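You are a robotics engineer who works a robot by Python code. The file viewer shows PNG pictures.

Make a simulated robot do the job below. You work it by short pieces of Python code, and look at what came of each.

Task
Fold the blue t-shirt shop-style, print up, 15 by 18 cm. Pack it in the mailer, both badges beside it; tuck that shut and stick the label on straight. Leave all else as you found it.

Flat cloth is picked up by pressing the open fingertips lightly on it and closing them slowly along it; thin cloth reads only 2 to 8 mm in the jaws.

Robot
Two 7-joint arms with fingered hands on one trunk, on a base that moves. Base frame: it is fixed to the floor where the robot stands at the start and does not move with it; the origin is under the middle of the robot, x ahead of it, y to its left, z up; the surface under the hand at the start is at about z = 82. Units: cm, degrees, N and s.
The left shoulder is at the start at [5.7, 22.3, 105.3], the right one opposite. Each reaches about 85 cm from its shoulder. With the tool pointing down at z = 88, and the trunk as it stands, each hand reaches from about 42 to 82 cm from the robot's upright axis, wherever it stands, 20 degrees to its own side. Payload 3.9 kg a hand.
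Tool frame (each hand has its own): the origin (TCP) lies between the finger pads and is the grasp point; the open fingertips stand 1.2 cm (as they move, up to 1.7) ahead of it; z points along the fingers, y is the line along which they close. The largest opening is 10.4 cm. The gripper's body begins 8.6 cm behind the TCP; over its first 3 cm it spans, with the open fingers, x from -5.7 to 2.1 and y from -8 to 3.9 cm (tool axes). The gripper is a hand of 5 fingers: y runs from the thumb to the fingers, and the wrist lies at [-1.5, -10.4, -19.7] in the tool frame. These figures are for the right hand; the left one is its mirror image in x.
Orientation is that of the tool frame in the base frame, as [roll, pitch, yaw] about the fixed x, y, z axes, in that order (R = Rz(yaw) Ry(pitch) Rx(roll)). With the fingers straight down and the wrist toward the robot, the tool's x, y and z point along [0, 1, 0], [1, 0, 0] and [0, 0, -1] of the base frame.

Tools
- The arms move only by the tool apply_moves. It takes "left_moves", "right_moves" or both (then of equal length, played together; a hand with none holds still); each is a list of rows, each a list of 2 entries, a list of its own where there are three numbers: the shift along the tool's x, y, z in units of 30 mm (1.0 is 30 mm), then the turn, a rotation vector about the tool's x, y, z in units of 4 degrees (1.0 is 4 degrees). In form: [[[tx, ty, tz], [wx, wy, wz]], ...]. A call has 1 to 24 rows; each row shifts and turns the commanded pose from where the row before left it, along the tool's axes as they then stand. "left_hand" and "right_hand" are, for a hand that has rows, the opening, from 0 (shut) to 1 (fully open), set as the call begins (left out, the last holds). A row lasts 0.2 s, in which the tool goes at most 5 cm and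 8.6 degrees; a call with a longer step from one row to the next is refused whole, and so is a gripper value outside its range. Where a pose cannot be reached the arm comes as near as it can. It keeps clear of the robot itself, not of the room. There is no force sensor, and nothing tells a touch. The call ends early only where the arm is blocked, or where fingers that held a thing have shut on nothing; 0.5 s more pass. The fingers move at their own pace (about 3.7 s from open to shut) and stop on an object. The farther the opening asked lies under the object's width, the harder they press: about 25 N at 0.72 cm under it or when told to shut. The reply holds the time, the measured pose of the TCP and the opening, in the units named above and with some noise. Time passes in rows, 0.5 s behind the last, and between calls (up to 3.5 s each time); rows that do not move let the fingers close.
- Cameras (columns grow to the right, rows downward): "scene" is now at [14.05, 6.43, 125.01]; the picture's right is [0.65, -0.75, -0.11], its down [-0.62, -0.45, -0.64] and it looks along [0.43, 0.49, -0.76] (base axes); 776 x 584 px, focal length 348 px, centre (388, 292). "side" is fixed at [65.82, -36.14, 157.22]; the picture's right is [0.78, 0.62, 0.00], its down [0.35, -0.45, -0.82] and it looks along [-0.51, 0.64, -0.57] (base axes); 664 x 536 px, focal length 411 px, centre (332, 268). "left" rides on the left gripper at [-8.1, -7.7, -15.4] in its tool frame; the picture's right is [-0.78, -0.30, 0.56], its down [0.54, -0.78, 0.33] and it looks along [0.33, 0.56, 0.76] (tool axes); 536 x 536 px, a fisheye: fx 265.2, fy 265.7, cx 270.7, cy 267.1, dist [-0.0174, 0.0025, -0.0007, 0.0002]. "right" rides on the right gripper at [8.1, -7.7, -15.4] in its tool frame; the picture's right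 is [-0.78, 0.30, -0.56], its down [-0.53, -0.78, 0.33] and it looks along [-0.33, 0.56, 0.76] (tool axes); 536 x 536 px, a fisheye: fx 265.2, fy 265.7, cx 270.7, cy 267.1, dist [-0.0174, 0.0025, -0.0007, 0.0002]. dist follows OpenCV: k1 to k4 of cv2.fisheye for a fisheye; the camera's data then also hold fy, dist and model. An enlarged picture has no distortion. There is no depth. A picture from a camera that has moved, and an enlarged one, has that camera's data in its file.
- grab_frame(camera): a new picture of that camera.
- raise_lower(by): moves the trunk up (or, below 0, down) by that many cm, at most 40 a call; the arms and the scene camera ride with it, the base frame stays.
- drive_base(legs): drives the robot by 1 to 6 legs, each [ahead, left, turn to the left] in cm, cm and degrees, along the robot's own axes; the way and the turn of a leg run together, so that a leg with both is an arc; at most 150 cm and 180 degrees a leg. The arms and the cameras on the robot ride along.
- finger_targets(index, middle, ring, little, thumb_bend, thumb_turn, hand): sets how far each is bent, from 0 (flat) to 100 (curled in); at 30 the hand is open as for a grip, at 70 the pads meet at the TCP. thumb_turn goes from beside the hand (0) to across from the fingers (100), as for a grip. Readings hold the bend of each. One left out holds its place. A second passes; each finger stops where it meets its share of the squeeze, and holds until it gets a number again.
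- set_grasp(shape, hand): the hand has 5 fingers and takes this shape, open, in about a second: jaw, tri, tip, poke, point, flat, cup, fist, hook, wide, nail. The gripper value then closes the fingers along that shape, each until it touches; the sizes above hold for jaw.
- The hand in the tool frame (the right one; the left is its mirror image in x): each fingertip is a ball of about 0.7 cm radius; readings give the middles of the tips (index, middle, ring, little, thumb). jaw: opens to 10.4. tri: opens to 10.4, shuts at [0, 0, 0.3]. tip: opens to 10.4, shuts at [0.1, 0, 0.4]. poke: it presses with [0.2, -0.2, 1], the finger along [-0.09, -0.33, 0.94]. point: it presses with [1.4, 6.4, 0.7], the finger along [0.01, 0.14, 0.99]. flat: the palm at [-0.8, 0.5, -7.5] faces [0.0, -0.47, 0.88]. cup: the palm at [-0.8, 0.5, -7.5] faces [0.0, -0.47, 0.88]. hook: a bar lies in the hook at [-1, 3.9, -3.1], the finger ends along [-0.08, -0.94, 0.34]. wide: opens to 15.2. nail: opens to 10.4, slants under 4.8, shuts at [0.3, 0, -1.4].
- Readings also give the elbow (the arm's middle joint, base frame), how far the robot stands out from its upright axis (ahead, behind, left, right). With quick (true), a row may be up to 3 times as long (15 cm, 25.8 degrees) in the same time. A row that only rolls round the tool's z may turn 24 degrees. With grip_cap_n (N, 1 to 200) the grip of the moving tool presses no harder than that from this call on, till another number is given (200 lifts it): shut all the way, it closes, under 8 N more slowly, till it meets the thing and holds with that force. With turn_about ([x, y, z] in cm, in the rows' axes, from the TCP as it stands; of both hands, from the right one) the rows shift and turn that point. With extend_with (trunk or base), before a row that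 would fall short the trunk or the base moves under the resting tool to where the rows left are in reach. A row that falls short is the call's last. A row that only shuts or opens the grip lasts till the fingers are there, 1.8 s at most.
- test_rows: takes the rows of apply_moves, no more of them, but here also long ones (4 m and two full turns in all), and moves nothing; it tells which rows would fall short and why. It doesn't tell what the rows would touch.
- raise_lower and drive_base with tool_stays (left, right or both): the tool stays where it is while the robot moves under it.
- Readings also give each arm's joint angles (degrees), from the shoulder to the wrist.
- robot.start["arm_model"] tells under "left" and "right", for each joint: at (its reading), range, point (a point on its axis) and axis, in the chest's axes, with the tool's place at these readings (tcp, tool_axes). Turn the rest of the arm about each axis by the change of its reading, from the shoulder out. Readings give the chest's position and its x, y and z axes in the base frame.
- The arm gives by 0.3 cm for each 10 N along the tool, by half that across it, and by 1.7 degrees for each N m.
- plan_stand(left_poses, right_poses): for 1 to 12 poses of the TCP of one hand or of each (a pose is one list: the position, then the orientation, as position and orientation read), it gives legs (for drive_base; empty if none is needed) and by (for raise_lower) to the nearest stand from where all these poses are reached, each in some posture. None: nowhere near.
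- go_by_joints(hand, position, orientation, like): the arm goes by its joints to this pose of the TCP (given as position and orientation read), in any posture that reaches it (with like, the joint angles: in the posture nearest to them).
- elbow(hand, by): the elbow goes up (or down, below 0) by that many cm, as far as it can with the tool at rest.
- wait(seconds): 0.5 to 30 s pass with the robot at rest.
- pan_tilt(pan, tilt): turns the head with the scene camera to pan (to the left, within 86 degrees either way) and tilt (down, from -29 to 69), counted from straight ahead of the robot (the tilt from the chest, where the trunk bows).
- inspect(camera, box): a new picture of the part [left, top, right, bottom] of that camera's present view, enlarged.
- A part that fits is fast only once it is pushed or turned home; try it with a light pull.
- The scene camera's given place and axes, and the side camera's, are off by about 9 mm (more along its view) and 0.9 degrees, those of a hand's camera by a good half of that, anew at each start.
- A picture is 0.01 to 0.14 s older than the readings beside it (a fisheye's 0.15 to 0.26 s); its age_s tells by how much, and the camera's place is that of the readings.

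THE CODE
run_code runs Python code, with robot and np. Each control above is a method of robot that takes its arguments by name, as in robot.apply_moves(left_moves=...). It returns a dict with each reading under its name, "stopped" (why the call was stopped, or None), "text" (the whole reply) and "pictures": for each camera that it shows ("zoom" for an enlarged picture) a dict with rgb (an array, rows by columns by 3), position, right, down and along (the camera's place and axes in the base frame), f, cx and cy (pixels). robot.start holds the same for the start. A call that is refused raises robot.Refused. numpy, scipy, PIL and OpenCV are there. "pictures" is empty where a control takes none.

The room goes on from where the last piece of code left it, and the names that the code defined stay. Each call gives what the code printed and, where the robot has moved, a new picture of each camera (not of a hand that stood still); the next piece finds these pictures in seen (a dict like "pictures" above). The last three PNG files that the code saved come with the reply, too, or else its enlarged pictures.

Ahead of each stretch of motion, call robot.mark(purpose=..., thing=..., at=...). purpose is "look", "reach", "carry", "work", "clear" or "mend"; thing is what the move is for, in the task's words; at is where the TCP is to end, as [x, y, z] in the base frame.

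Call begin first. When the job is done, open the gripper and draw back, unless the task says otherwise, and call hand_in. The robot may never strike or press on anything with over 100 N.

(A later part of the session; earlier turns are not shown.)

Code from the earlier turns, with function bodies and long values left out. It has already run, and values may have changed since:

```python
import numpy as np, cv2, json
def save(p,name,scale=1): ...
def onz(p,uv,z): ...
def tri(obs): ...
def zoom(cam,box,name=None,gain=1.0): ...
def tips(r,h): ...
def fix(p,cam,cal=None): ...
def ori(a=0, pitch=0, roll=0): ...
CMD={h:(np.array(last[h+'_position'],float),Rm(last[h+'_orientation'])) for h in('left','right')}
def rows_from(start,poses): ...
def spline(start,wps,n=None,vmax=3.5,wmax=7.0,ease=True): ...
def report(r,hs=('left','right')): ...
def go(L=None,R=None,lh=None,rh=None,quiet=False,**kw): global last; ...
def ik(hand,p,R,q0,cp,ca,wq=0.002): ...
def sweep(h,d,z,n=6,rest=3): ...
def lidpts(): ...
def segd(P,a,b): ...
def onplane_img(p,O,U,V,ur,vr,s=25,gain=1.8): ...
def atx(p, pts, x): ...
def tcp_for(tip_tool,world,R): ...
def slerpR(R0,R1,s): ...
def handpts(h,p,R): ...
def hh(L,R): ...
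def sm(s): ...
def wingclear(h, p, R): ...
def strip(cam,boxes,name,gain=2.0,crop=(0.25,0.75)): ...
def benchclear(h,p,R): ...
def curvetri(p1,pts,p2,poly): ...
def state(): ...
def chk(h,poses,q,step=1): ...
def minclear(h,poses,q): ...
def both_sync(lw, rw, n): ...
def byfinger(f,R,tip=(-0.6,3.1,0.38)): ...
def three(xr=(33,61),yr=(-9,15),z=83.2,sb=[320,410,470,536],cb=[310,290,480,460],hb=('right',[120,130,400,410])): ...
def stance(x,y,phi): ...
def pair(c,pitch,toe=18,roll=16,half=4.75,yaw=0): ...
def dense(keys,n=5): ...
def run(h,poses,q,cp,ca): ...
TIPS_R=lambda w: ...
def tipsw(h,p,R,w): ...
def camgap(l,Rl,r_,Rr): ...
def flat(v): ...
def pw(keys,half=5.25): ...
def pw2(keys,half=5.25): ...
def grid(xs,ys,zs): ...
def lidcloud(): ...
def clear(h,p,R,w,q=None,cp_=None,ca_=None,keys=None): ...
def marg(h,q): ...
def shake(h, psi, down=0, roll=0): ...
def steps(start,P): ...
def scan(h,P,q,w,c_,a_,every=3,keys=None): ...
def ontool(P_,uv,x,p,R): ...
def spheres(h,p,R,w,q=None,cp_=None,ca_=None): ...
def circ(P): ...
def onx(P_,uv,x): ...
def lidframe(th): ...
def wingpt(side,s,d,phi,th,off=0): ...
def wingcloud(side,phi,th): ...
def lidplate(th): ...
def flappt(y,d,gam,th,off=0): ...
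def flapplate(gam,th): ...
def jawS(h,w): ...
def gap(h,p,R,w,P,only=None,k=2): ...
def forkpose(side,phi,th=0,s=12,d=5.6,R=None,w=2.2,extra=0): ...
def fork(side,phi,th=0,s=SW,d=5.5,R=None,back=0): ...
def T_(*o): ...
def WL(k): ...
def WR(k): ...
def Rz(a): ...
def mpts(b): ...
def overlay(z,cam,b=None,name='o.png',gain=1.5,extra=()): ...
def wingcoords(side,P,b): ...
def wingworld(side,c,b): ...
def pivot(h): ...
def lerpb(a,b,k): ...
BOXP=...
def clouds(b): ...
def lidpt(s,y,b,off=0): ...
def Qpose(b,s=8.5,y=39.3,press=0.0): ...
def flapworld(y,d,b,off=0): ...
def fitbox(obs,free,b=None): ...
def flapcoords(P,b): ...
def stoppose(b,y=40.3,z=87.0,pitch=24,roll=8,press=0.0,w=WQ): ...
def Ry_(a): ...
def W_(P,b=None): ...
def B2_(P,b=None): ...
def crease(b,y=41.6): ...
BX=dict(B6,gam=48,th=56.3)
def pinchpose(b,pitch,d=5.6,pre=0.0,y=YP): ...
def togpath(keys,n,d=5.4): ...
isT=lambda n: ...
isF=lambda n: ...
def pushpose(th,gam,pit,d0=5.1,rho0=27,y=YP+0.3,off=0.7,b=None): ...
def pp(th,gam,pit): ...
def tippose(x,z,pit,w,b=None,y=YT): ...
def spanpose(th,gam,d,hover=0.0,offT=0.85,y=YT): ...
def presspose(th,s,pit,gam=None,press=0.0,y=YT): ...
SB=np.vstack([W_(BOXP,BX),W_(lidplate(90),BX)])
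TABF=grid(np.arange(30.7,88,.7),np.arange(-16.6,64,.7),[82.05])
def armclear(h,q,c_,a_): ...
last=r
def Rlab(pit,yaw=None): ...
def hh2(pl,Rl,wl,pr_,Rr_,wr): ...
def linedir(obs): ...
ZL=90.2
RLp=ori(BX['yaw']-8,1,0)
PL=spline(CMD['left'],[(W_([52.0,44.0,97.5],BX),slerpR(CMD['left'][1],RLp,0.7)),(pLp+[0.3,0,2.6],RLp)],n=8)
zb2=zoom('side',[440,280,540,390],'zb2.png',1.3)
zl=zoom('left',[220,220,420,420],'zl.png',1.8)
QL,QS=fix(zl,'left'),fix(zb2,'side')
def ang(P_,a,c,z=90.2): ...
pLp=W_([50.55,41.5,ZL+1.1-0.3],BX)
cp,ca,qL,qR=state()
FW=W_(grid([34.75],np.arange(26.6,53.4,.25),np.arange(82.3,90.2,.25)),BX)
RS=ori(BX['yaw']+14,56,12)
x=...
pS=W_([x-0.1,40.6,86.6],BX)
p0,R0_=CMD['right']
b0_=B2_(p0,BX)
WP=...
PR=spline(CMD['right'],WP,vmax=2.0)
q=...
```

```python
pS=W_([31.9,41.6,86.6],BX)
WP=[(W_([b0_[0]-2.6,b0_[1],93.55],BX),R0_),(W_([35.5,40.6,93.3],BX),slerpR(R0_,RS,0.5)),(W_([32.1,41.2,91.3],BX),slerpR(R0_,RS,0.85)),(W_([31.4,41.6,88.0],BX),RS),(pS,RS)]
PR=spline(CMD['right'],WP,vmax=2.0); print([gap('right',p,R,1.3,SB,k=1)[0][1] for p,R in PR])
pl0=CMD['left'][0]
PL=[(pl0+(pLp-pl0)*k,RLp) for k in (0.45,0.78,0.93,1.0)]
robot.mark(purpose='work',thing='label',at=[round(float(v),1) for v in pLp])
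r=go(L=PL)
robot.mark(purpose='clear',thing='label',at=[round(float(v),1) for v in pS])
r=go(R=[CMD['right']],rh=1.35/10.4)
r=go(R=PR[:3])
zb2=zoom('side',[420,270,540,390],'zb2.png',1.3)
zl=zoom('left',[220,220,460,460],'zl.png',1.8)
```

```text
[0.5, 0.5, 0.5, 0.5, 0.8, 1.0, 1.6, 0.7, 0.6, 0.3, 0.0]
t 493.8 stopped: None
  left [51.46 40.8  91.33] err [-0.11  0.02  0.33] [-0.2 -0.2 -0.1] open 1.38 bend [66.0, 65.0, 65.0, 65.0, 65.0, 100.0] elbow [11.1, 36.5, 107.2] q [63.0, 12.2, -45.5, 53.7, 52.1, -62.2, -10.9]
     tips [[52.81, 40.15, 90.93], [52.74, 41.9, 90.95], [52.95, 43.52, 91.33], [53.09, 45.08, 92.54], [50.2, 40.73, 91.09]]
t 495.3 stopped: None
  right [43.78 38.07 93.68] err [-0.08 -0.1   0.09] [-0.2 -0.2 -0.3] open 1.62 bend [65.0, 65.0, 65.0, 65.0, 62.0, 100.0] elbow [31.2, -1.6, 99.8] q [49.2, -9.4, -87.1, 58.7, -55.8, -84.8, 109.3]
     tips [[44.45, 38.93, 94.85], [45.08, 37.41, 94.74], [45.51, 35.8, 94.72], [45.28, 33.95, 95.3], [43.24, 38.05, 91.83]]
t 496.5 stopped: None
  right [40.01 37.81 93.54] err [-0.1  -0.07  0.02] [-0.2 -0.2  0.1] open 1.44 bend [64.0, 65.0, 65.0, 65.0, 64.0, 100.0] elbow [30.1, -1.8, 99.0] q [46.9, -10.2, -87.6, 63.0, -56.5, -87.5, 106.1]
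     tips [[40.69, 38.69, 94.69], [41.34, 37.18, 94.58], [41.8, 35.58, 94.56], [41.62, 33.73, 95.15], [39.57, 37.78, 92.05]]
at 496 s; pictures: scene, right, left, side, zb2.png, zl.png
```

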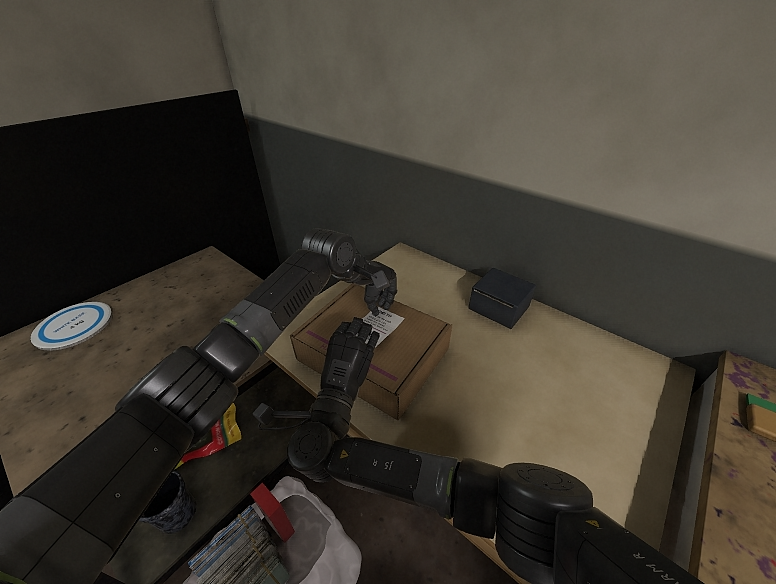

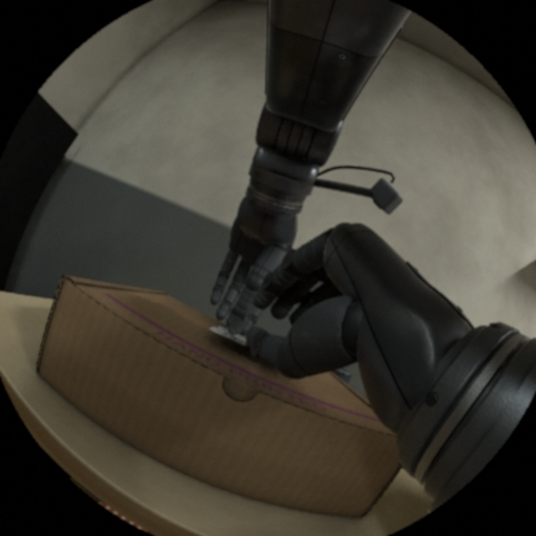

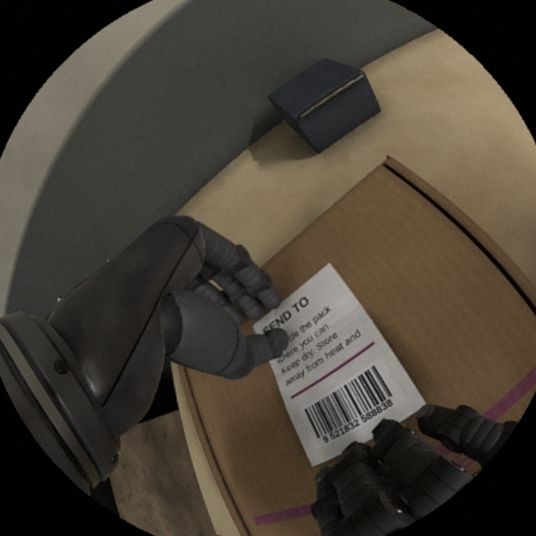

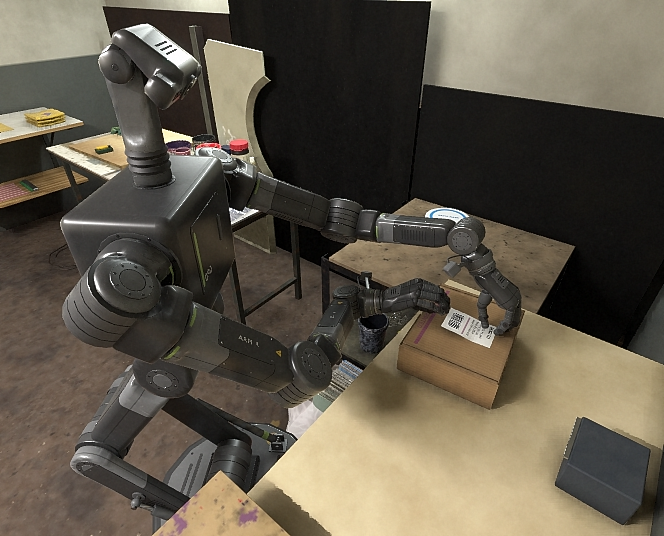

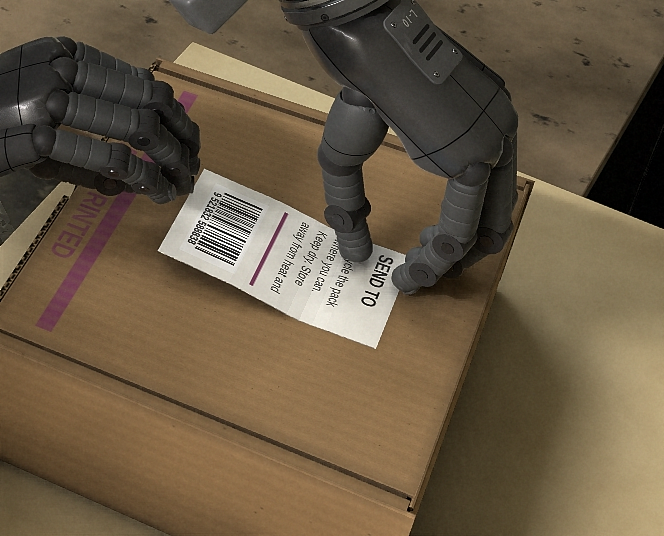

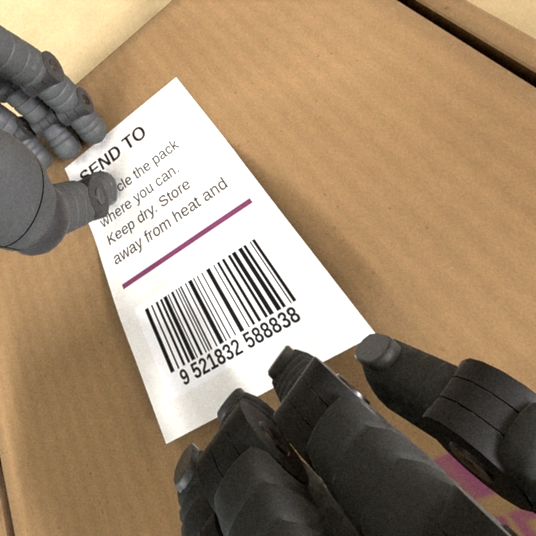

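```python
zb=zoom('side',[380,270,560,420],'zb.png',1.3); zs=zoom('scene',[270,260,470,430],'zs.png',1.5); zr2=zoom('right',[180,290,340,450],'zr2.png',2.2)
report(last)
```

```text
t 496.5 stopped: None
  left [51.47 40.77 91.39] err [-0.1  -0.01  0.39] [-0.2 -0.2 -0.1] open 1.32 bend [66.0, 65.0, 65.0, 65.0, 65.0, 100.0] elbow [11.1, 36.5, 107.3] q [63.2, 12.0, -45.5, 53.4, 52.1, -62.2, -11.0]
     tips [[52.82, 40.12, 90.99], [52.75, 41.87, 91.01], [52.96, 43.49, 91.39], [53.1, 45.05, 92.6], [49.87, 40.75, 91.07]]
  right [40.01 37.81 93.54] err [-0.1  -0.07  0.02] [-0.2 -0.2  0.1] open 1.44 bend [64.0, 65.0, 65.0, 65.0, 64.0, 100.0] elbow [30.1, -1.8, 99.0] q [46.9, -10.2, -87.6, 63.0, -56.5, -87.5, 106.1]
     tips [[40.69, 38.69, 94.69], [41.34, 37.18, 94.58], [41.8, 35.58, 94.56], [41.62, 33.73, 95.15], [39.57, 37.78, 92.05]]
at 496 s; pictures: zb.png, zs.png, zr2.png
```

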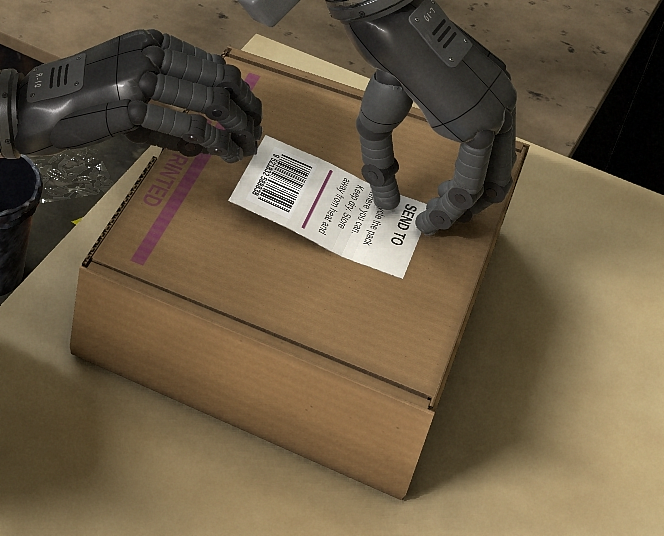

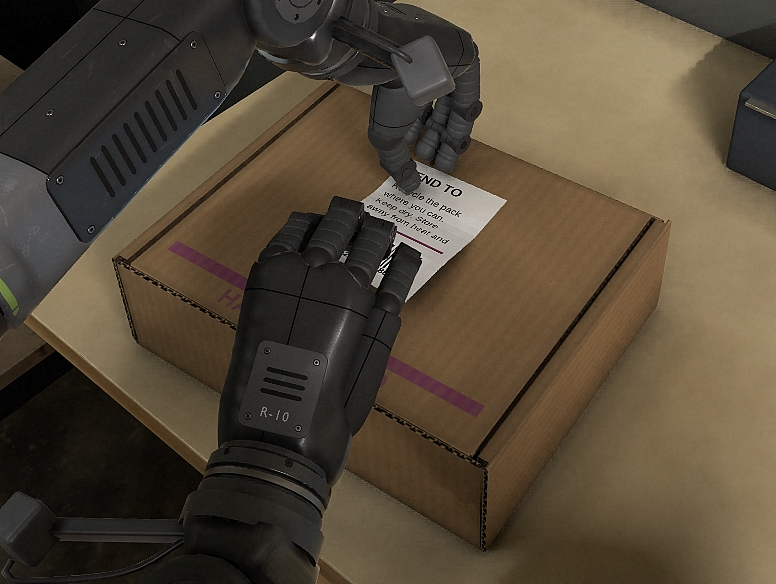

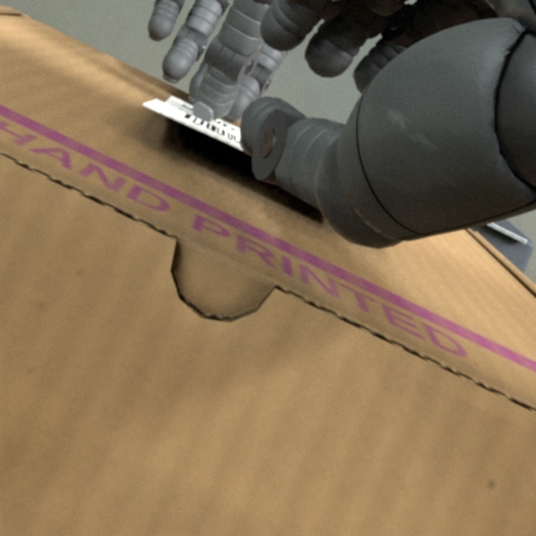

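```python
Pb=fix(zb,'side'); Ps=fix(zs,'scene')
obs=[(Pb,'FRb',(71,353)),(Pb,'FRt',(82,266)),(Pb,'BLt',(529,143)),(Pb,'BRt',(434,411)),(Pb,'BRb',(405,500)),
     (Ps,'FRb',(484,551)),(Ps,'FRt',(486,464)),(Ps,'BRt',(671,220)),(Ps,'FLt',(113,258)),(Ps,'FLb',(137,342))]
BXold=dict(BX); b=fitbox(obs,['dx','dy','yaw'],BX); BX.update(b)
QL,QS=fix(zl,'left'),fix(zb2,'side')
print('left  label',ang(QL,(66,165),(176,77)),' lid',ang(QL,(75,84),(172,0)))
print('side  label',ang(QS,(407,254),(376,348)),' lid',ang(QS,(527,188),(412,500)))
print('near corners',B2_(tri([(QL,(166,443)),(QS,(203,169))])[0],BX).round(2),B2_(tri([(QL,(376,334)),(QS,(158,251))])[0],BX).round(2))
print(B2_(tips(last,'left'),BX).round(2),B2_(CMD['left'][0],BX).round(2),B2_(CMD['right'][0],BX).round(2))
print('lid front corner',B2_(tri([(Pb,(91,260)),(Ps,(474,457))])[0],BX).round(2),'rim corner',B2_(tri([(Pb,(82,266)),(Ps,(486,464))])[0],BX).round(2))
```

```text
{'dx': 0.68, 'dy': -1.32, 'yaw': 6.41, 'th': 90.0, 'pl': 91.0, 'pr': 90.77, 'gam': 90.0, 'tilt': 0.0}
[('FRb', 0.11), ('FRt', 0.08), ('BLt', 0.2), ('BRt', 0.07), ('BRb', 0.02), ('FRb', 0.06), ('FRt', 0.22), ('BRt', 0.19), ('FLt', 0.08), ('FLb', 0.17)]
left  label (array([52.22, 43.33, 90.2 ]), array([52.21, 35.85, 90.2 ]), -0.09)  lid (array([56.13, 40.71, 90.2 ]), array([56.11, 33.54, 90.2 ]), -0.19)
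side  label (array([51.63, 43.61, 90.2 ]), array([52.01, 35.94, 90.2 ]), 2.81)  lid (array([55.91, 52.39, 90.2 ]), array([55.84, 27.28, 90.2 ]), -0.15)
near corners [40.7  43.2  91.39] [40.82 35.68 91.38]
[[52.27 40.69 90.99]
 [52.4  42.44 91.01]
 [52.78 44.02 91.39]
 [53.1  45.56 92.6 ]
 [49.4  41.64 91.07]] [51.1  41.49 91.  ] [39.39 39.89 93.52]
lid front corner [34.97 27.41 90.12] rim corner [34.79 26.53 90.31]
at 496 s; pictures: none, as the robot has not moved
```

```python
RS=ori(BX['yaw']+14,56,12); pS=W_([31.85,41.4,86.6],BX); R0_=CMD['right'][1]
WP=[(W_([35.5,40.5,93.7],BX),slerpR(R0_,RS,0.5)),(W_([32.1,41.1,91.5],BX),slerpR(R0_,RS,0.85)),(W_([31.3,41.4,88.0],BX),RS),(pS,RS)]
PR=spline(CMD['right'],WP,vmax=2.2)
SB=np.vstack([W_(BOXP,BX),W_(lidplate(90),BX)]); print([gap('right',p,R,1.4,SB,k=1)[0][1] for p,R in PR])
t=robot.test_rows(right_moves=rows_from(CMD['right'],PR))['text']; print(t[:100])
assert 'every row is in reach' in t
robot.mark(purpose='reach',thing='mailer front wall',at=[round(float(v),1) for v in pS])
r=go(R=PR)
pE=W_([39.9,41.3,91.03],BX)
PL=spline(CMD['left'],[(pE,RLp)],n=11)
robot.mark(purpose='work',thing='label',at=[round(float(v),1) for v in pE])
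r=go(L=PL); report(r,['right'])
zb=zoom('side',[380,270,560,420],'zb.png',1.3)
zl=zoom('left',[200,160,440,400],'zl.png',1.6)
```

```text
[0.6, 0.9, 1.2, 1.6, 1.2, 0.6, 0.5, 0.0]
every row is in reach
right fingertips at the last pose, as now bent (base frame): [[33.1, 39.5, 87.
t 498.9 stopped: None
  right [32.37 38.47 86.64] err [-0.08 -0.08  0.04] [-0.1 -0.1 -0.3] open 1.47 bend [64.0, 65.0, 65.0, 65.0, 64.0, 100.0] elbow [27.0, 0.2, 98.8] q [45.7, -16.5, -100.1, 58.2, -43.9, -91.3, 113.7]
     tips [[33.14, 39.45, 87.64], [33.88, 37.98, 87.5], [34.44, 36.41, 87.49], [34.47, 34.6, 88.19], [31.73, 38.33, 85.23]]
t 501.6 stopped: None
  left [40.3 39.3 91.2] err [-0.16 -0.05  0.17] [-0.1  0.3 -0. ] open 1.05 bend [66.0, 65.0, 65.0, 65.0, 67.0, 100.0] elbow [0.4, 40.8, 103.1] q [49.9, 29.8, -44.0, 88.2, 51.5, -69.7, 1.9]
     tips [[41.65, 38.65, 90.79], [41.58, 40.4, 90.81], [41.79, 42.02, 91.19], [41.94, 43.58, 92.4], [38.79, 39.3, 90.73]]
t 501.6 stopped: None
  right [32.37 38.46 86.66] err [-0.08 -0.09  0.06] [-0.2 -0.2 -0.3] open 1.47 bend [64.0, 65.0, 65.0, 65.0, 64.0, 100.0] elbow [26.9, 0.2, 98.9] q [45.6, -16.5, -100.1, 58.1, -43.9, -91.3, 113.7]
     tips [[33.14, 39.44, 87.66], [33.88, 37.98, 87.52], [34.44, 36.41, 87.52], [34.47, 34.59, 88.22], [31.73, 38.32, 85.25]]
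at 502 s; pictures: scene, right, left, side, zb.png, zl.png
```

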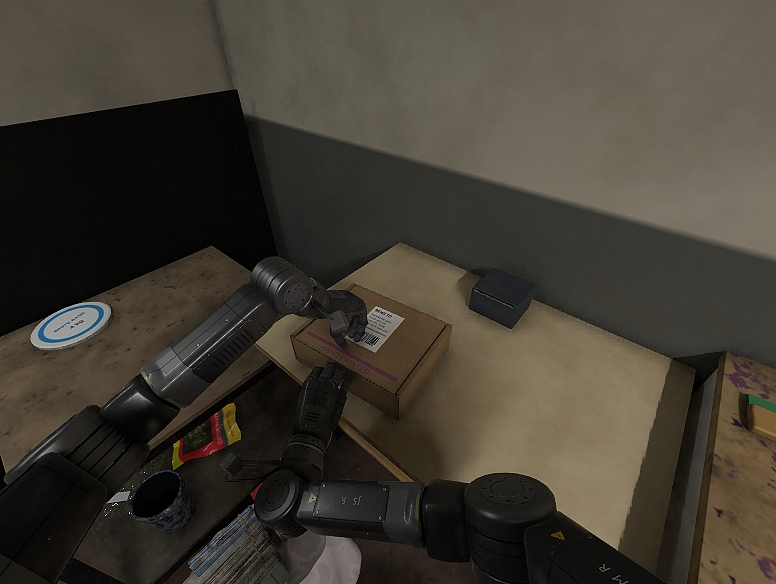

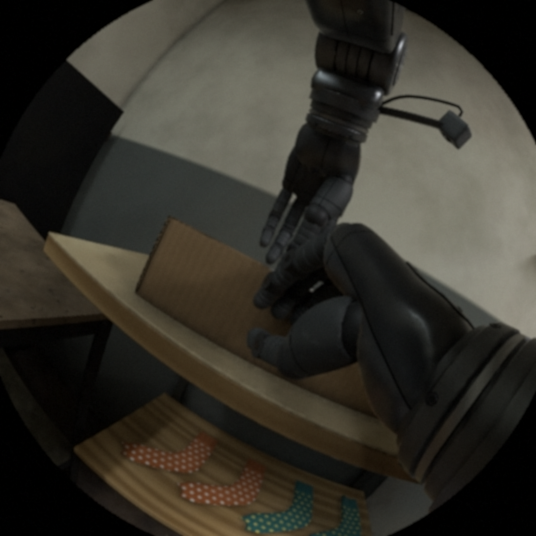

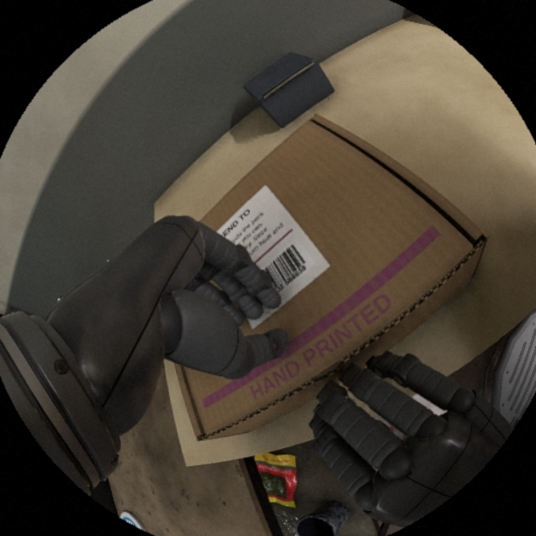

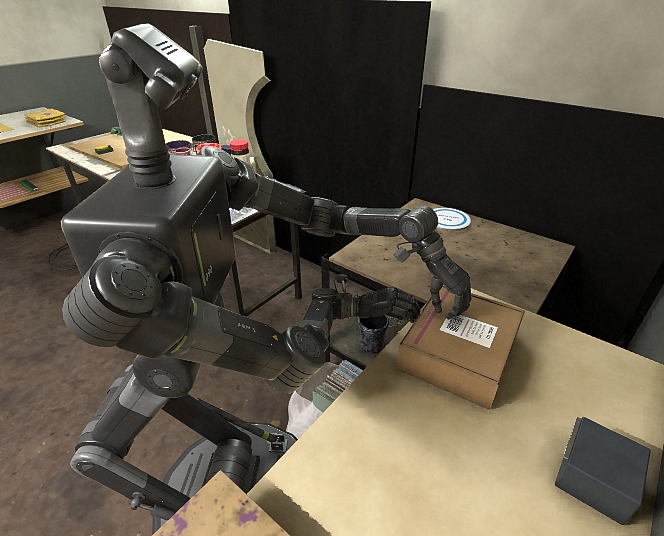

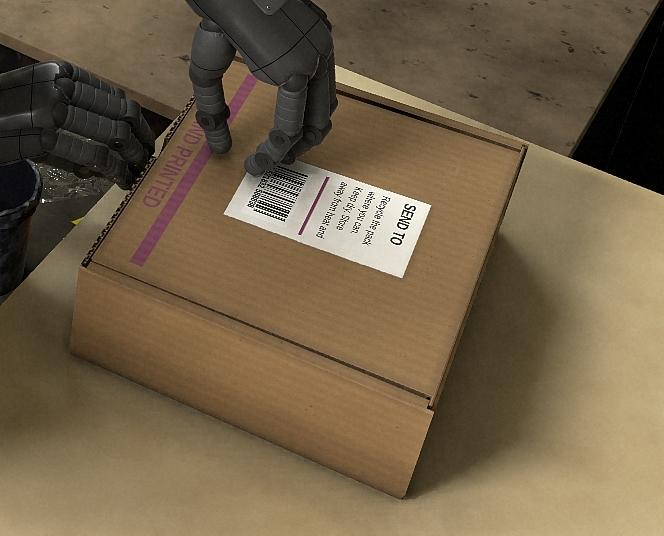

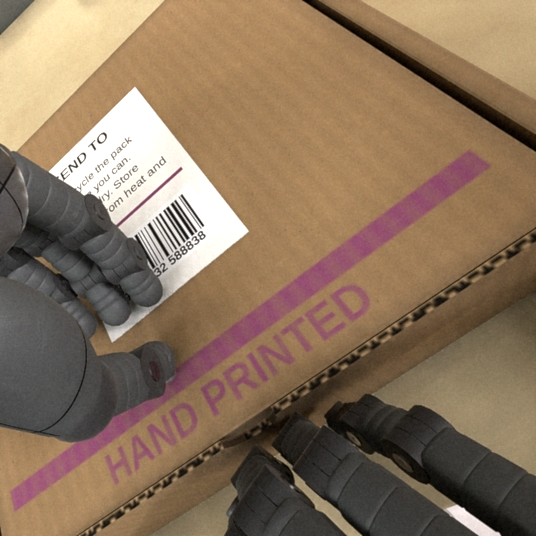

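```python
pA=W_([50.8,37.55,91.0],BX); pE2=W_([39.9,37.45,91.0],BX)
P1=spline(CMD['left'],[(W_([41.0,40.9,92.5],BX),RLp),(W_([46.0,39.0,93.0],BX),RLp),(W_([50.4,37.7,92.4],BX),RLp),(pA,RLp)],n=9)
P2=spline((pA,RLp),[(pE2,RLp)],n=11)
print(min(hh2(p,R,1.3,*CMD['right'],1.4)[0] for p,R in P1+P2))
robot.mark(purpose='work',thing='label',at=[round(float(v),1) for v in pE2])
r=go(L=P1+[(pA,RLp)]+P2); report(r,['right'])
zb=zoom('side',[380,270,560,420],'zb.png',1.3)
```

```text
2.9
t 506.6 stopped: None
  left [40.8  35.49 91.14] err [-0.09 -0.03  0.14] [-0.1  0.3 -0. ] open 1.29 bend [66.0, 65.0, 65.0, 65.0, 65.0, 100.0] elbow [1.3, 39.7, 102.1] q [48.7, 27.1, -45.0, 92.3, 47.0, -71.8, 7.2]
     tips [[42.15, 34.84, 90.73], [42.08, 36.59, 90.75], [42.29, 38.21, 91.13], [42.44, 39.77, 92.34], [39.4, 35.5, 90.82]]
t 506.6 stopped: None
  right [32.37 38.47 86.65] err [-0.08 -0.08  0.05] [-0.2 -0.2 -0.2] open 1.47 bend [64.0, 65.0, 65.0, 65.0, 64.0, 100.0] elbow [26.9, 0.2, 98.9] q [45.6, -16.5, -100.1, 58.1, -43.9, -91.3, 113.7]
     tips [[33.14, 39.45, 87.65], [33.88, 37.99, 87.51], [34.5, 36.36, 87.58], [34.47, 34.6, 88.21], [31.73, 38.33, 85.24]]
at 507 s; pictures: scene, left, side, zb.png
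```

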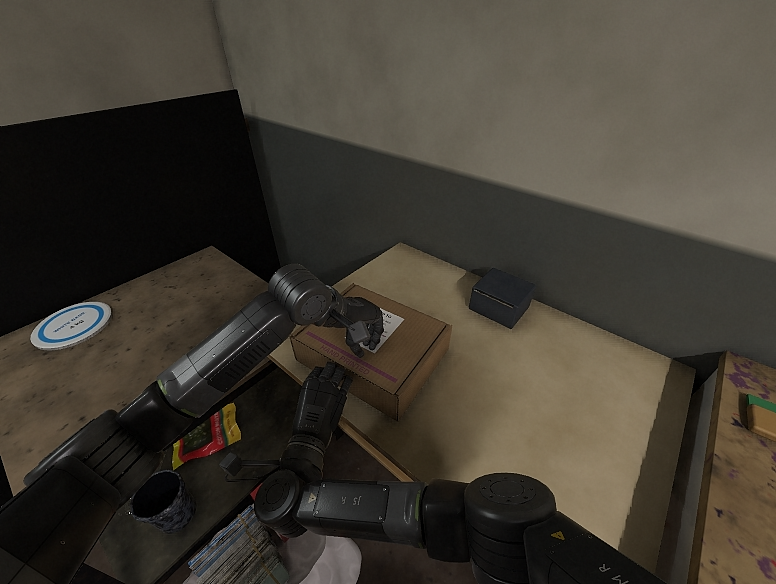

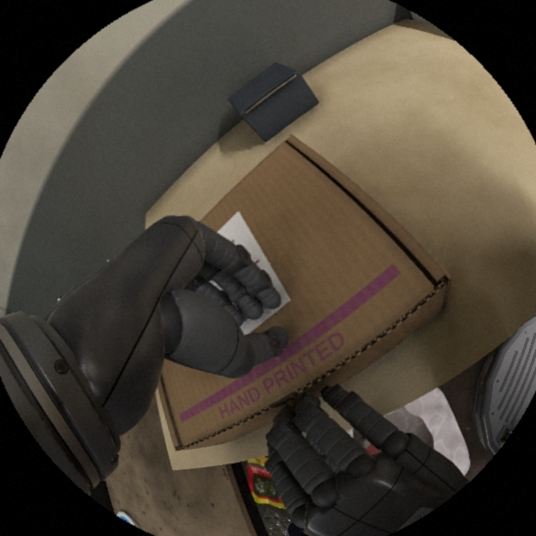

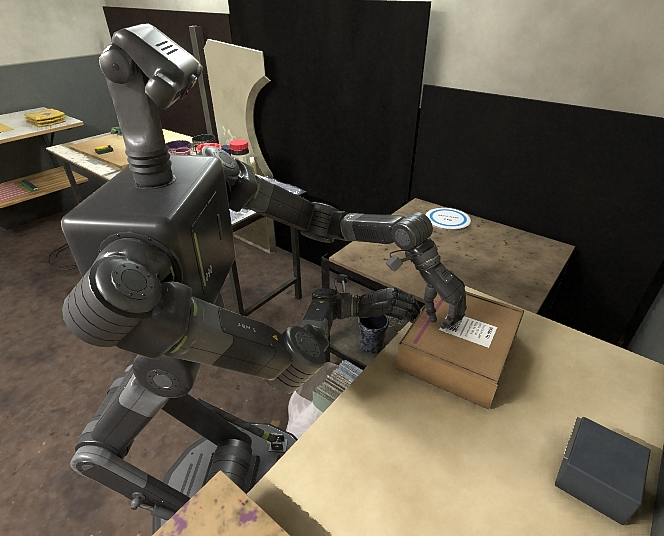

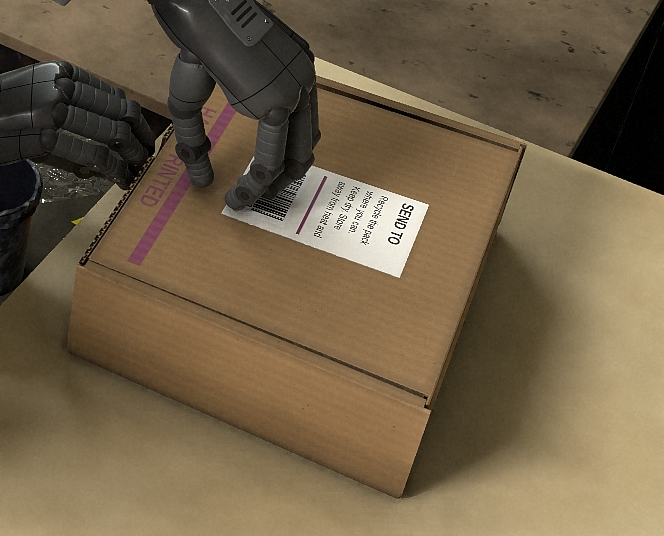

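```python
cp,ca,qL,qR=state()
RLf=ori(15,22,0); RRf=ori(25,48,8)
pLf=np.array([33.0,47.0,107.0]); pRf=np.array([36.0,10.0,103.0])
n=15
PL=spline(CMD['left'],[(CMD['left'][0]+[0,0.3,3.5],RLp),(np.array([37.5,41.0,103.0]),slerpR(RLp,RLf,0.55)),(pLf,RLf)],n=n)
PR=spline(CMD['right'],[(CMD['right'][0]+[-2.2,-1.6,1.6],RS),(np.array([29.5,27.0,94.0]),slerpR(RS,RRf,0.4)),(pRf,RRf)],n=n)
ql,qr=qL,qR
for i,((pl,Rl),(pr_,Rr_)) in enumerate(zip(PL,PR)):
    w=min(10.4,1.4+0.56*(i+1)); ql,e1=ik('left',pl,Rl,ql,cp,ca); qr,e2=ik('right',pr_,Rr_,qr,cp,ca)
    print(pl.round(1),pr_.round(1),hh2(pl,Rl,w,pr_,Rr_,w)[0],gap('left',pl,Rl,w,SB,k=1)[0][1],gap('right',pr_,Rr_,w,SB,k=1)[0][1],gap('right',pr_,Rr_,w,TABF,k=1)[0][1],marg('left',ql),marg('right',qr),round(e1+e2,2),armclear('right',qr,cp,ca))
print(robot.test_rows(left_moves=rows_from(CMD['left'],PL),right_moves=rows_from(CMD['right'],PR))['text'][:200])
```

```text
[40.9 35.5 91.6] [31.7 38.2 87. ] 3.3 0.2 0.7 2.5 43 7 0.0 (10.3, array([27.,  0., 99.]))
[40.9 35.6 92.7] [30.4 37.3 87.9] 4.3 1.4 2.0 3.3 42 7 0.0 (10.5, array([27., -0., 99.]))
[40.9 35.8 94.4] [30.  35.5 89.3] 4.9 3.0 2.5 4.5 40 11 0.0 (10.2, array([29., -1., 98.]))
[40.8 36.2 96. ] [29.7 33.2 90.6] 5.5 4.5 3.4 5.8 40 13 0.0 (10.1, array([30., -3., 98.]))
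[40.4 36.8 97.5] [29.6 30.7 92. ] 6.5 5.9 4.6 7.0 39 9 0.0 (10.1, array([32., -4., 98.]))
[39.8 37.7 99.1] [29.5 28.1 93.4] 8.3 7.3 5.9 8.2 39 6 0.0 (10.3, array([34., -5., 98.]))
[ 39.1  38.8 100.5] [29.5 25.8 94.7] 10.7 8.6 7.2 9.3 40 3 0.0 (10.6, array([35., -7., 99.]))
[ 38.3  39.9 101.8] [29.8 23.5 96. ] 12.6 9.8 8.5 10.3 40 1 0.0 (10.6, array([36., -8., 99.]))
[ 37.6  40.9 102.9] [30.4 21.2 97.2] 13.8 10.8 9.3 11.2 38 1 0.0 (9.9, array([ 36., -10.,  98.]))
[ 36.8  42.  103.9] [31.1 18.9 98.4] 15.6 11.7 10.4 12.1 37 1 0.0 (9.7, array([ 37., -12.,  98.]))
[ 35.9  43.2 104.9] [32.1 16.6 99.6] 17.9 12.6 11.8 13.1 35 1 0.0 (9.8, array([ 38., -14.,  98.]))
[ 35.   44.4 105.7] [ 33.3  14.3 100.8] 20.7 13.5 13.5 14.0 34 1 0.0 (10.3, array([ 39., -16.,  98.]))
[ 34.   45.7 106.4] [ 34.6  12.2 101.9] 23.5 14.2 15.3 14.9 33 1 0.0 (11.3, array([ 40., -19.,  99.]))
[ 33.3  46.6 106.8] [ 35.5  10.7 102.6] 24.6 14.7 16.7 15.5 32 1 0.35 (12.1, array([ 41., -20., 100.]))
[ 33.  47. 107.] [ 36.  10. 103.] 25.3 14.9 17.3 15.6 32 1 0.91 (12.2, array([ 41., -20., 100.]))
right hand would fall short: row 15 (row 15: joint 4 at its end (1 is at the shoulder); short by 1.1 cm and 0.0 degrees; the last pose is in reach with the trunk moved by 5.0 cm; with extend_with the
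at 507 s; pictures: scene, side
```

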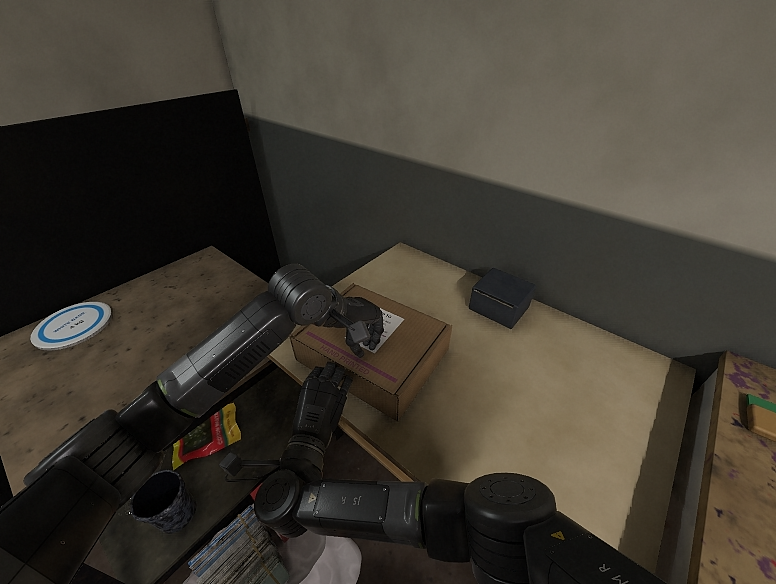

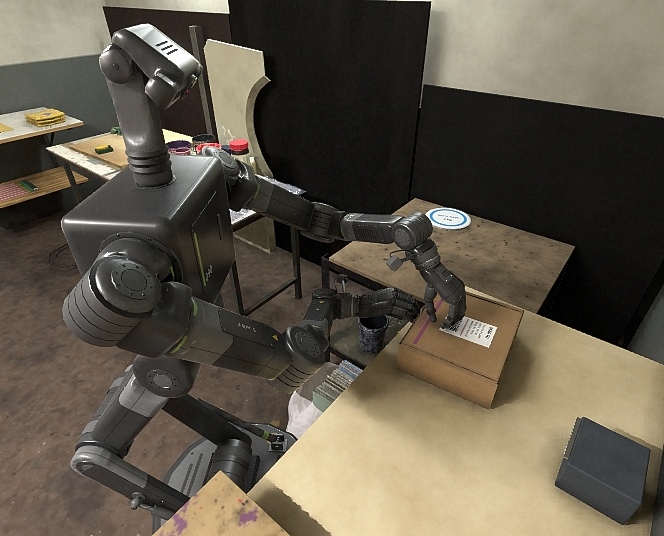

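```python
RRf=ori(28,54,12); pRf=np.array([31.5,21.0,101.0]); n=14
PL=spline(CMD['left'],[(CMD['left'][0]+[0,0.3,3.5],RLp),(np.array([37.5,41.0,103.0]),slerpR(RLp,RLf,0.55)),(pLf,RLf)],n=n)
PR=spline(CMD['right'],[(CMD['right'][0]+[-2.2,-1.4,1.6],RS),(np.array([29.5,29.0,93.5]),slerpR(RS,RRf,0.5)),(pRf,RRf)],n=n)
print([hh2(a[0],a[1],min(10.4,1.4+0.56*(i+1)),c[0],c[1],min(10.4,1.4+0.56*(i+1)))[0] for i,(a,c) in enumerate(zip(PL,PR))],[gap('right',p,R,min(10.4,1.4+0.56*(i+1)),SB,k=1)[0][1] for i,(p,R) in enumerate(PR)])
t=robot.test_rows(left_moves=rows_from(CMD['left'],PL),right_moves=rows_from(CMD['right'],PR))['text']; print(t[:200])
assert 'every row is in reach' in t
robot.mark(purpose='clear',thing='mailer',at=[round(float(v),1) for v in pLf])
r=go(L=PL,R=PR,lh=1.0,rh=1.0)
zb=zoom('side',[385,270,545,420],'zb.png',1.3)
zs=zoom('scene',[275,270,465,425],'zs.png',1.5)
zl=zoom('left',[230,170,490,430],'zl.png',1.5)
```

```text
[np.float64(3.2), np.float64(4.2), np.float64(5.0), np.float64(5.5), np.float64(6.0), np.float64(6.9), np.float64(8.4), np.float64(10.2), np.float64(12.0), np.float64(14.0), np.float64(14.9), np.float64(16.1), np.float64(17.2), np.float64(17.8)] [0.6, 1.7, 2.3, 2.7, 3.5, 4.5, 5.6, 6.8, 8.0, 8.5, 8.9, 9.4, 10.0, 10.3]
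every row is in reach
left fingertips at the last pose, as now bent (base frame): [[34.4, 46.7, 107.2], [33.9, 48.3, 107.2], [33.5, 49.9, 107.6], [32.8, 51.3, 108.8], [31.8, 46.6, 106.3]]
right finger
t 509.9 stopped: None
  left [ 32.9   46.93 107.12] err [-0.1  -0.07  0.12] [-0.2 -0.1 -0.1] open 9.66 bend [31.0, 30.0, 30.0, 30.0, 34.0, 97.0] elbow [-9.8, 44.4, 105.8] q [43.8, 48.3, -24.9, 112.3, 49.8, -66.6, 18.6]
     tips [[38.4, 47.83, 109.06], [38.12, 49.41, 108.95], [37.58, 51.1, 109.28], [36.21, 52.28, 111.0], [27.68, 45.55, 104.73]]
  right [ 31.38  20.88 101.02] err [-0.12 -0.12  0.02] [ 0.  -0.1 -0.2] open 10.41 bend [30.0, 30.0, 30.0, 30.0, 33.0, 97.0] elbow [35.6, -15.0, 95.7] q [38.8, 14.3, -87.7, 126.3, -54.0, -98.8, 78.2]
     tips [[34.24, 23.15, 105.76], [35.35, 21.91, 105.44], [36.06, 20.34, 105.51], [35.79, 17.99, 106.25], [28.5, 19.35, 96.15]]
at 511 s; pictures: scene, right, left, side, zb.png, zs.png, zl.png
```

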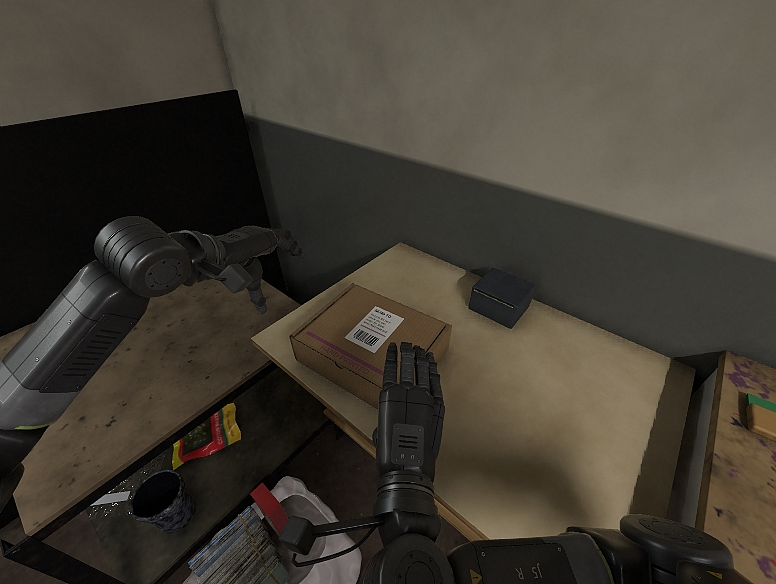

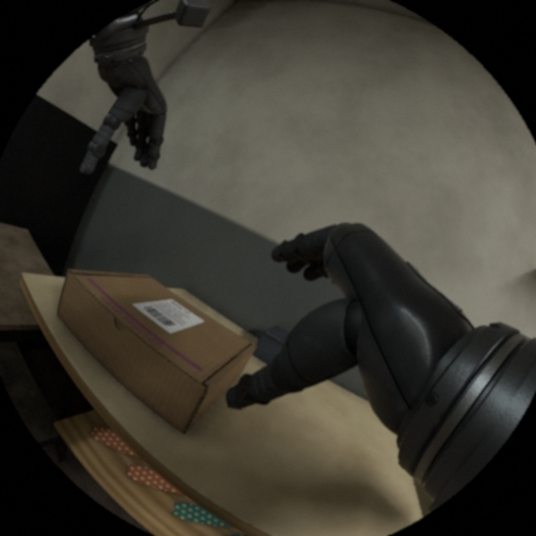

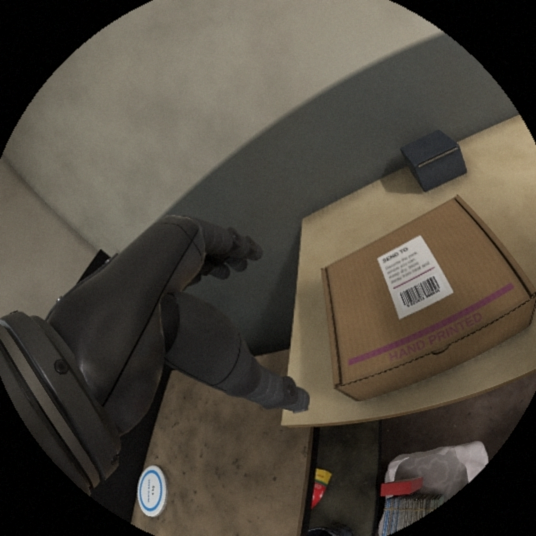

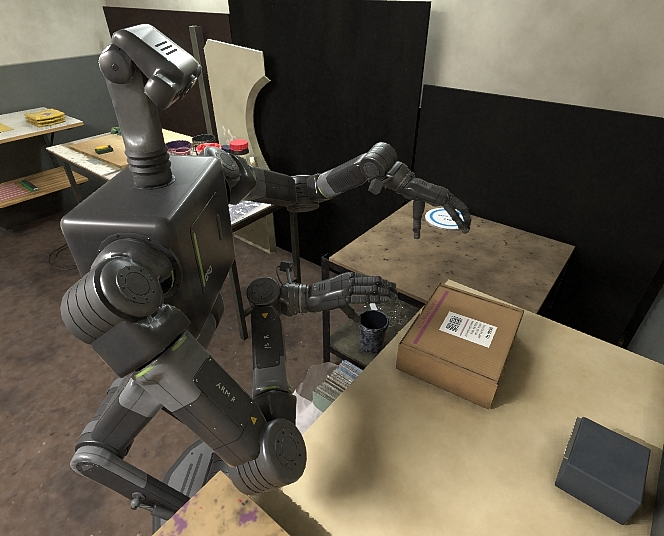

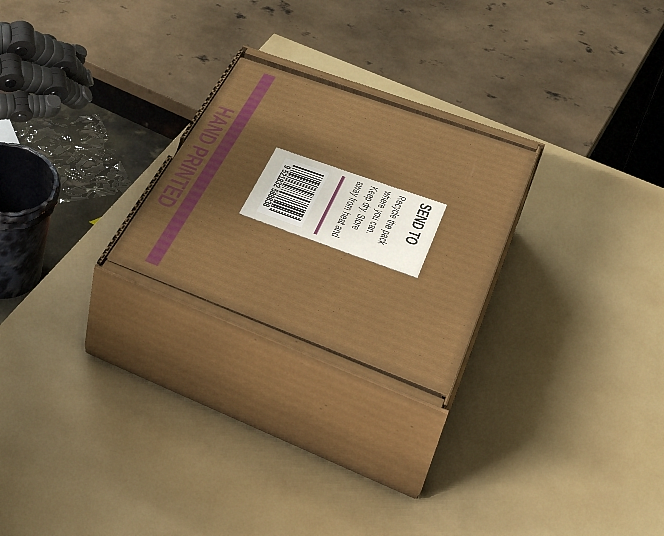

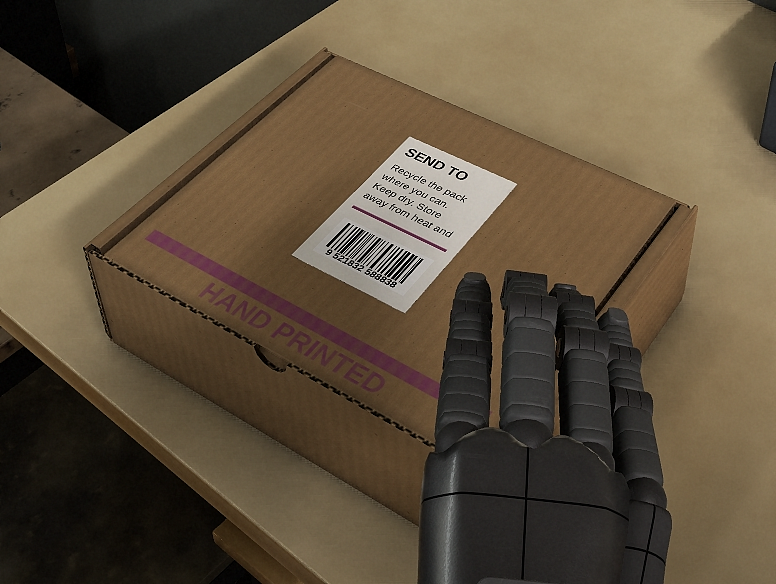

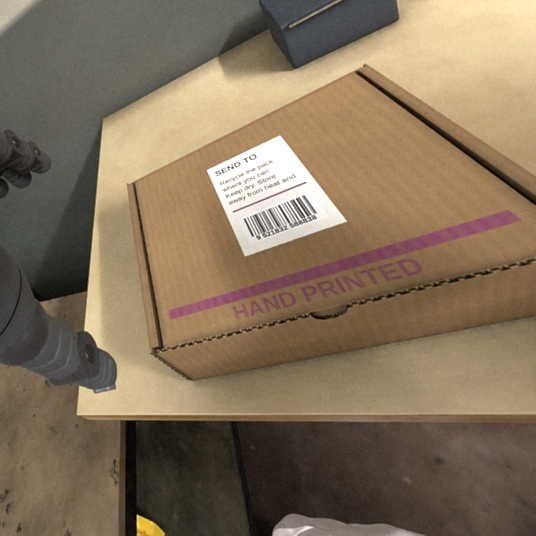

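```python
Pb,Ps,Pl=fix(zb,'side'),fix(zs,'scene'),fix(zl,'left')
C4={k:tri(list(zip((Pb,Ps,Pl),v))) for k,v in dict(FL=[(448,204),(411,136),(207,170)],FR=[(418,278),(517,183),(279,135)],NL=[(275,147),(292,255),(244,256)],NR=[(239,214),(405,312),(347,222)],
   lidBL=[(535,150),(335,55),(134,182)],lidBR=[(443,398),(678,203),(359,70)]).items()}
for k,(X,e) in C4.items(): print(k,B2_(X,BX).round(2),e)
yaw=lambda a,c:np.degrees(np.arctan2(*(C4[c][0]-C4[a][0])[[1,0]]))
print('label long edges',yaw('NL','FL').round(1),yaw('NR','FR').round(1),'short',(yaw('FR','FL')-90).round(1),(yaw('NR','NL')-90).round(1),'lid',(yaw('lidBR','lidBL')-90).round(1))
zr2=zoom('right',[110,270,230,370],'zr2.png',1.8)
s0=robot.start['pictures']['side']['rgb']; s1=robot.grab_frame(camera='side')['pictures']['side']['rgb']
save(np.hstack([s0,s1]),'cmp.png')
zr3=zoom('right',[40,240,280,450],'zr3.png',1.8)
```

```text
FL [51.82 43.48 90.32] [0.03 0.09 0.07]
FR [51.93 35.96 90.26] [0.12 0.06 0.07]
NL [40.36 43.36 90.17] [0.13 0.06 0.09]
NR [40.48 35.81 90.06] [0.1  0.11 0.02]
lidBL [55.57 52.16 90.31] [0.08 0.14 0.08]
lidBR [55.53 27.35 90.22] [0.11 0.13 0.02]
label long edges 7.0 7.2 short 7.2 7.3 lid 6.3
at 514 s; pictures: zr2.png, cmp.png, zr3.png
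```

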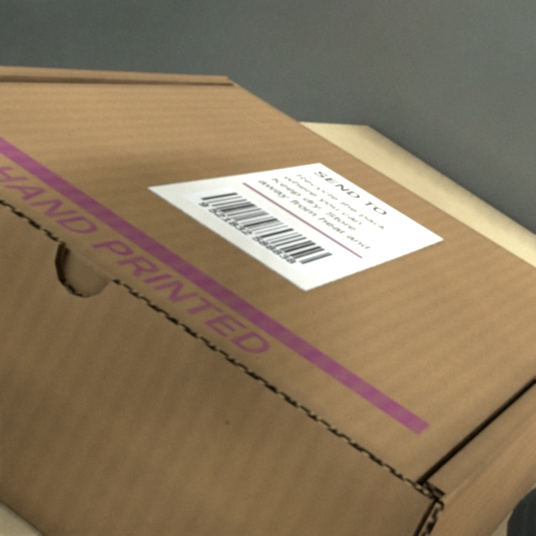

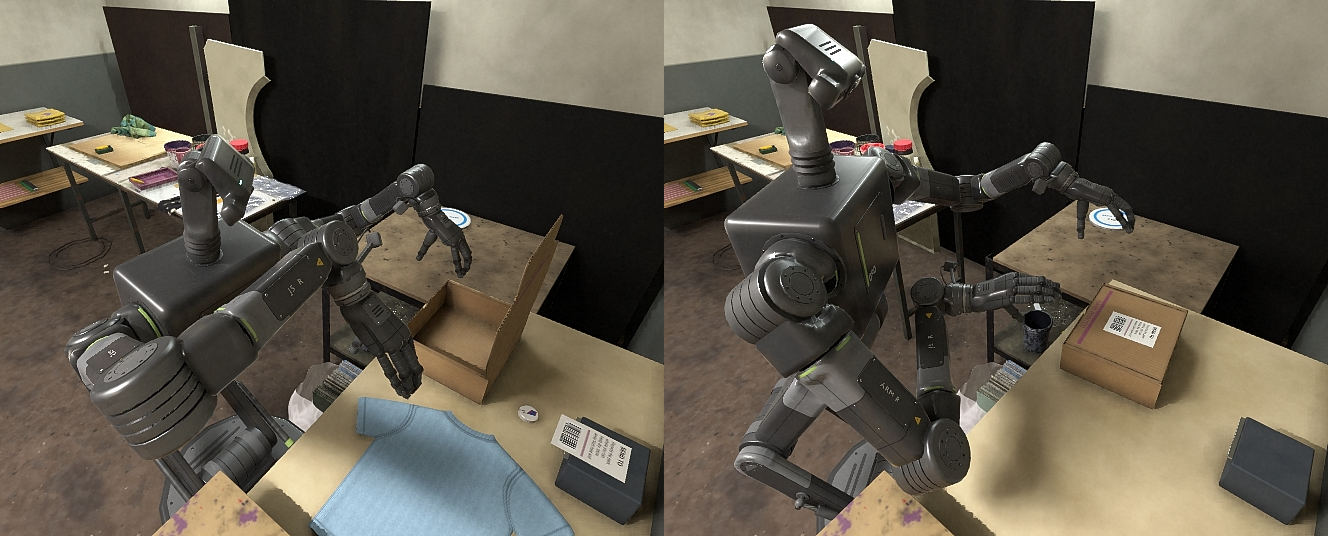

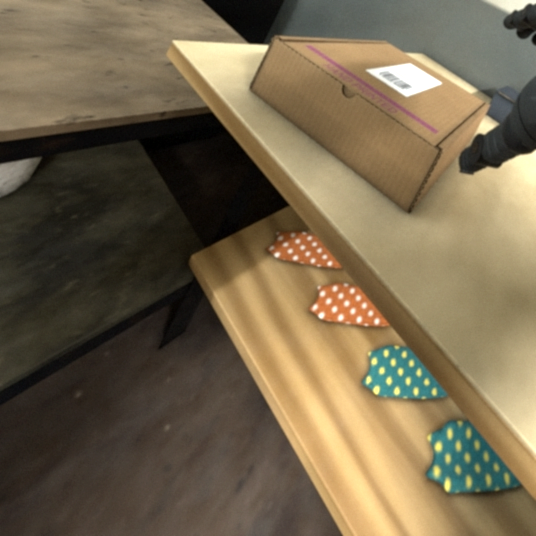

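Request:
hand_in()

```text
Handed in.
```

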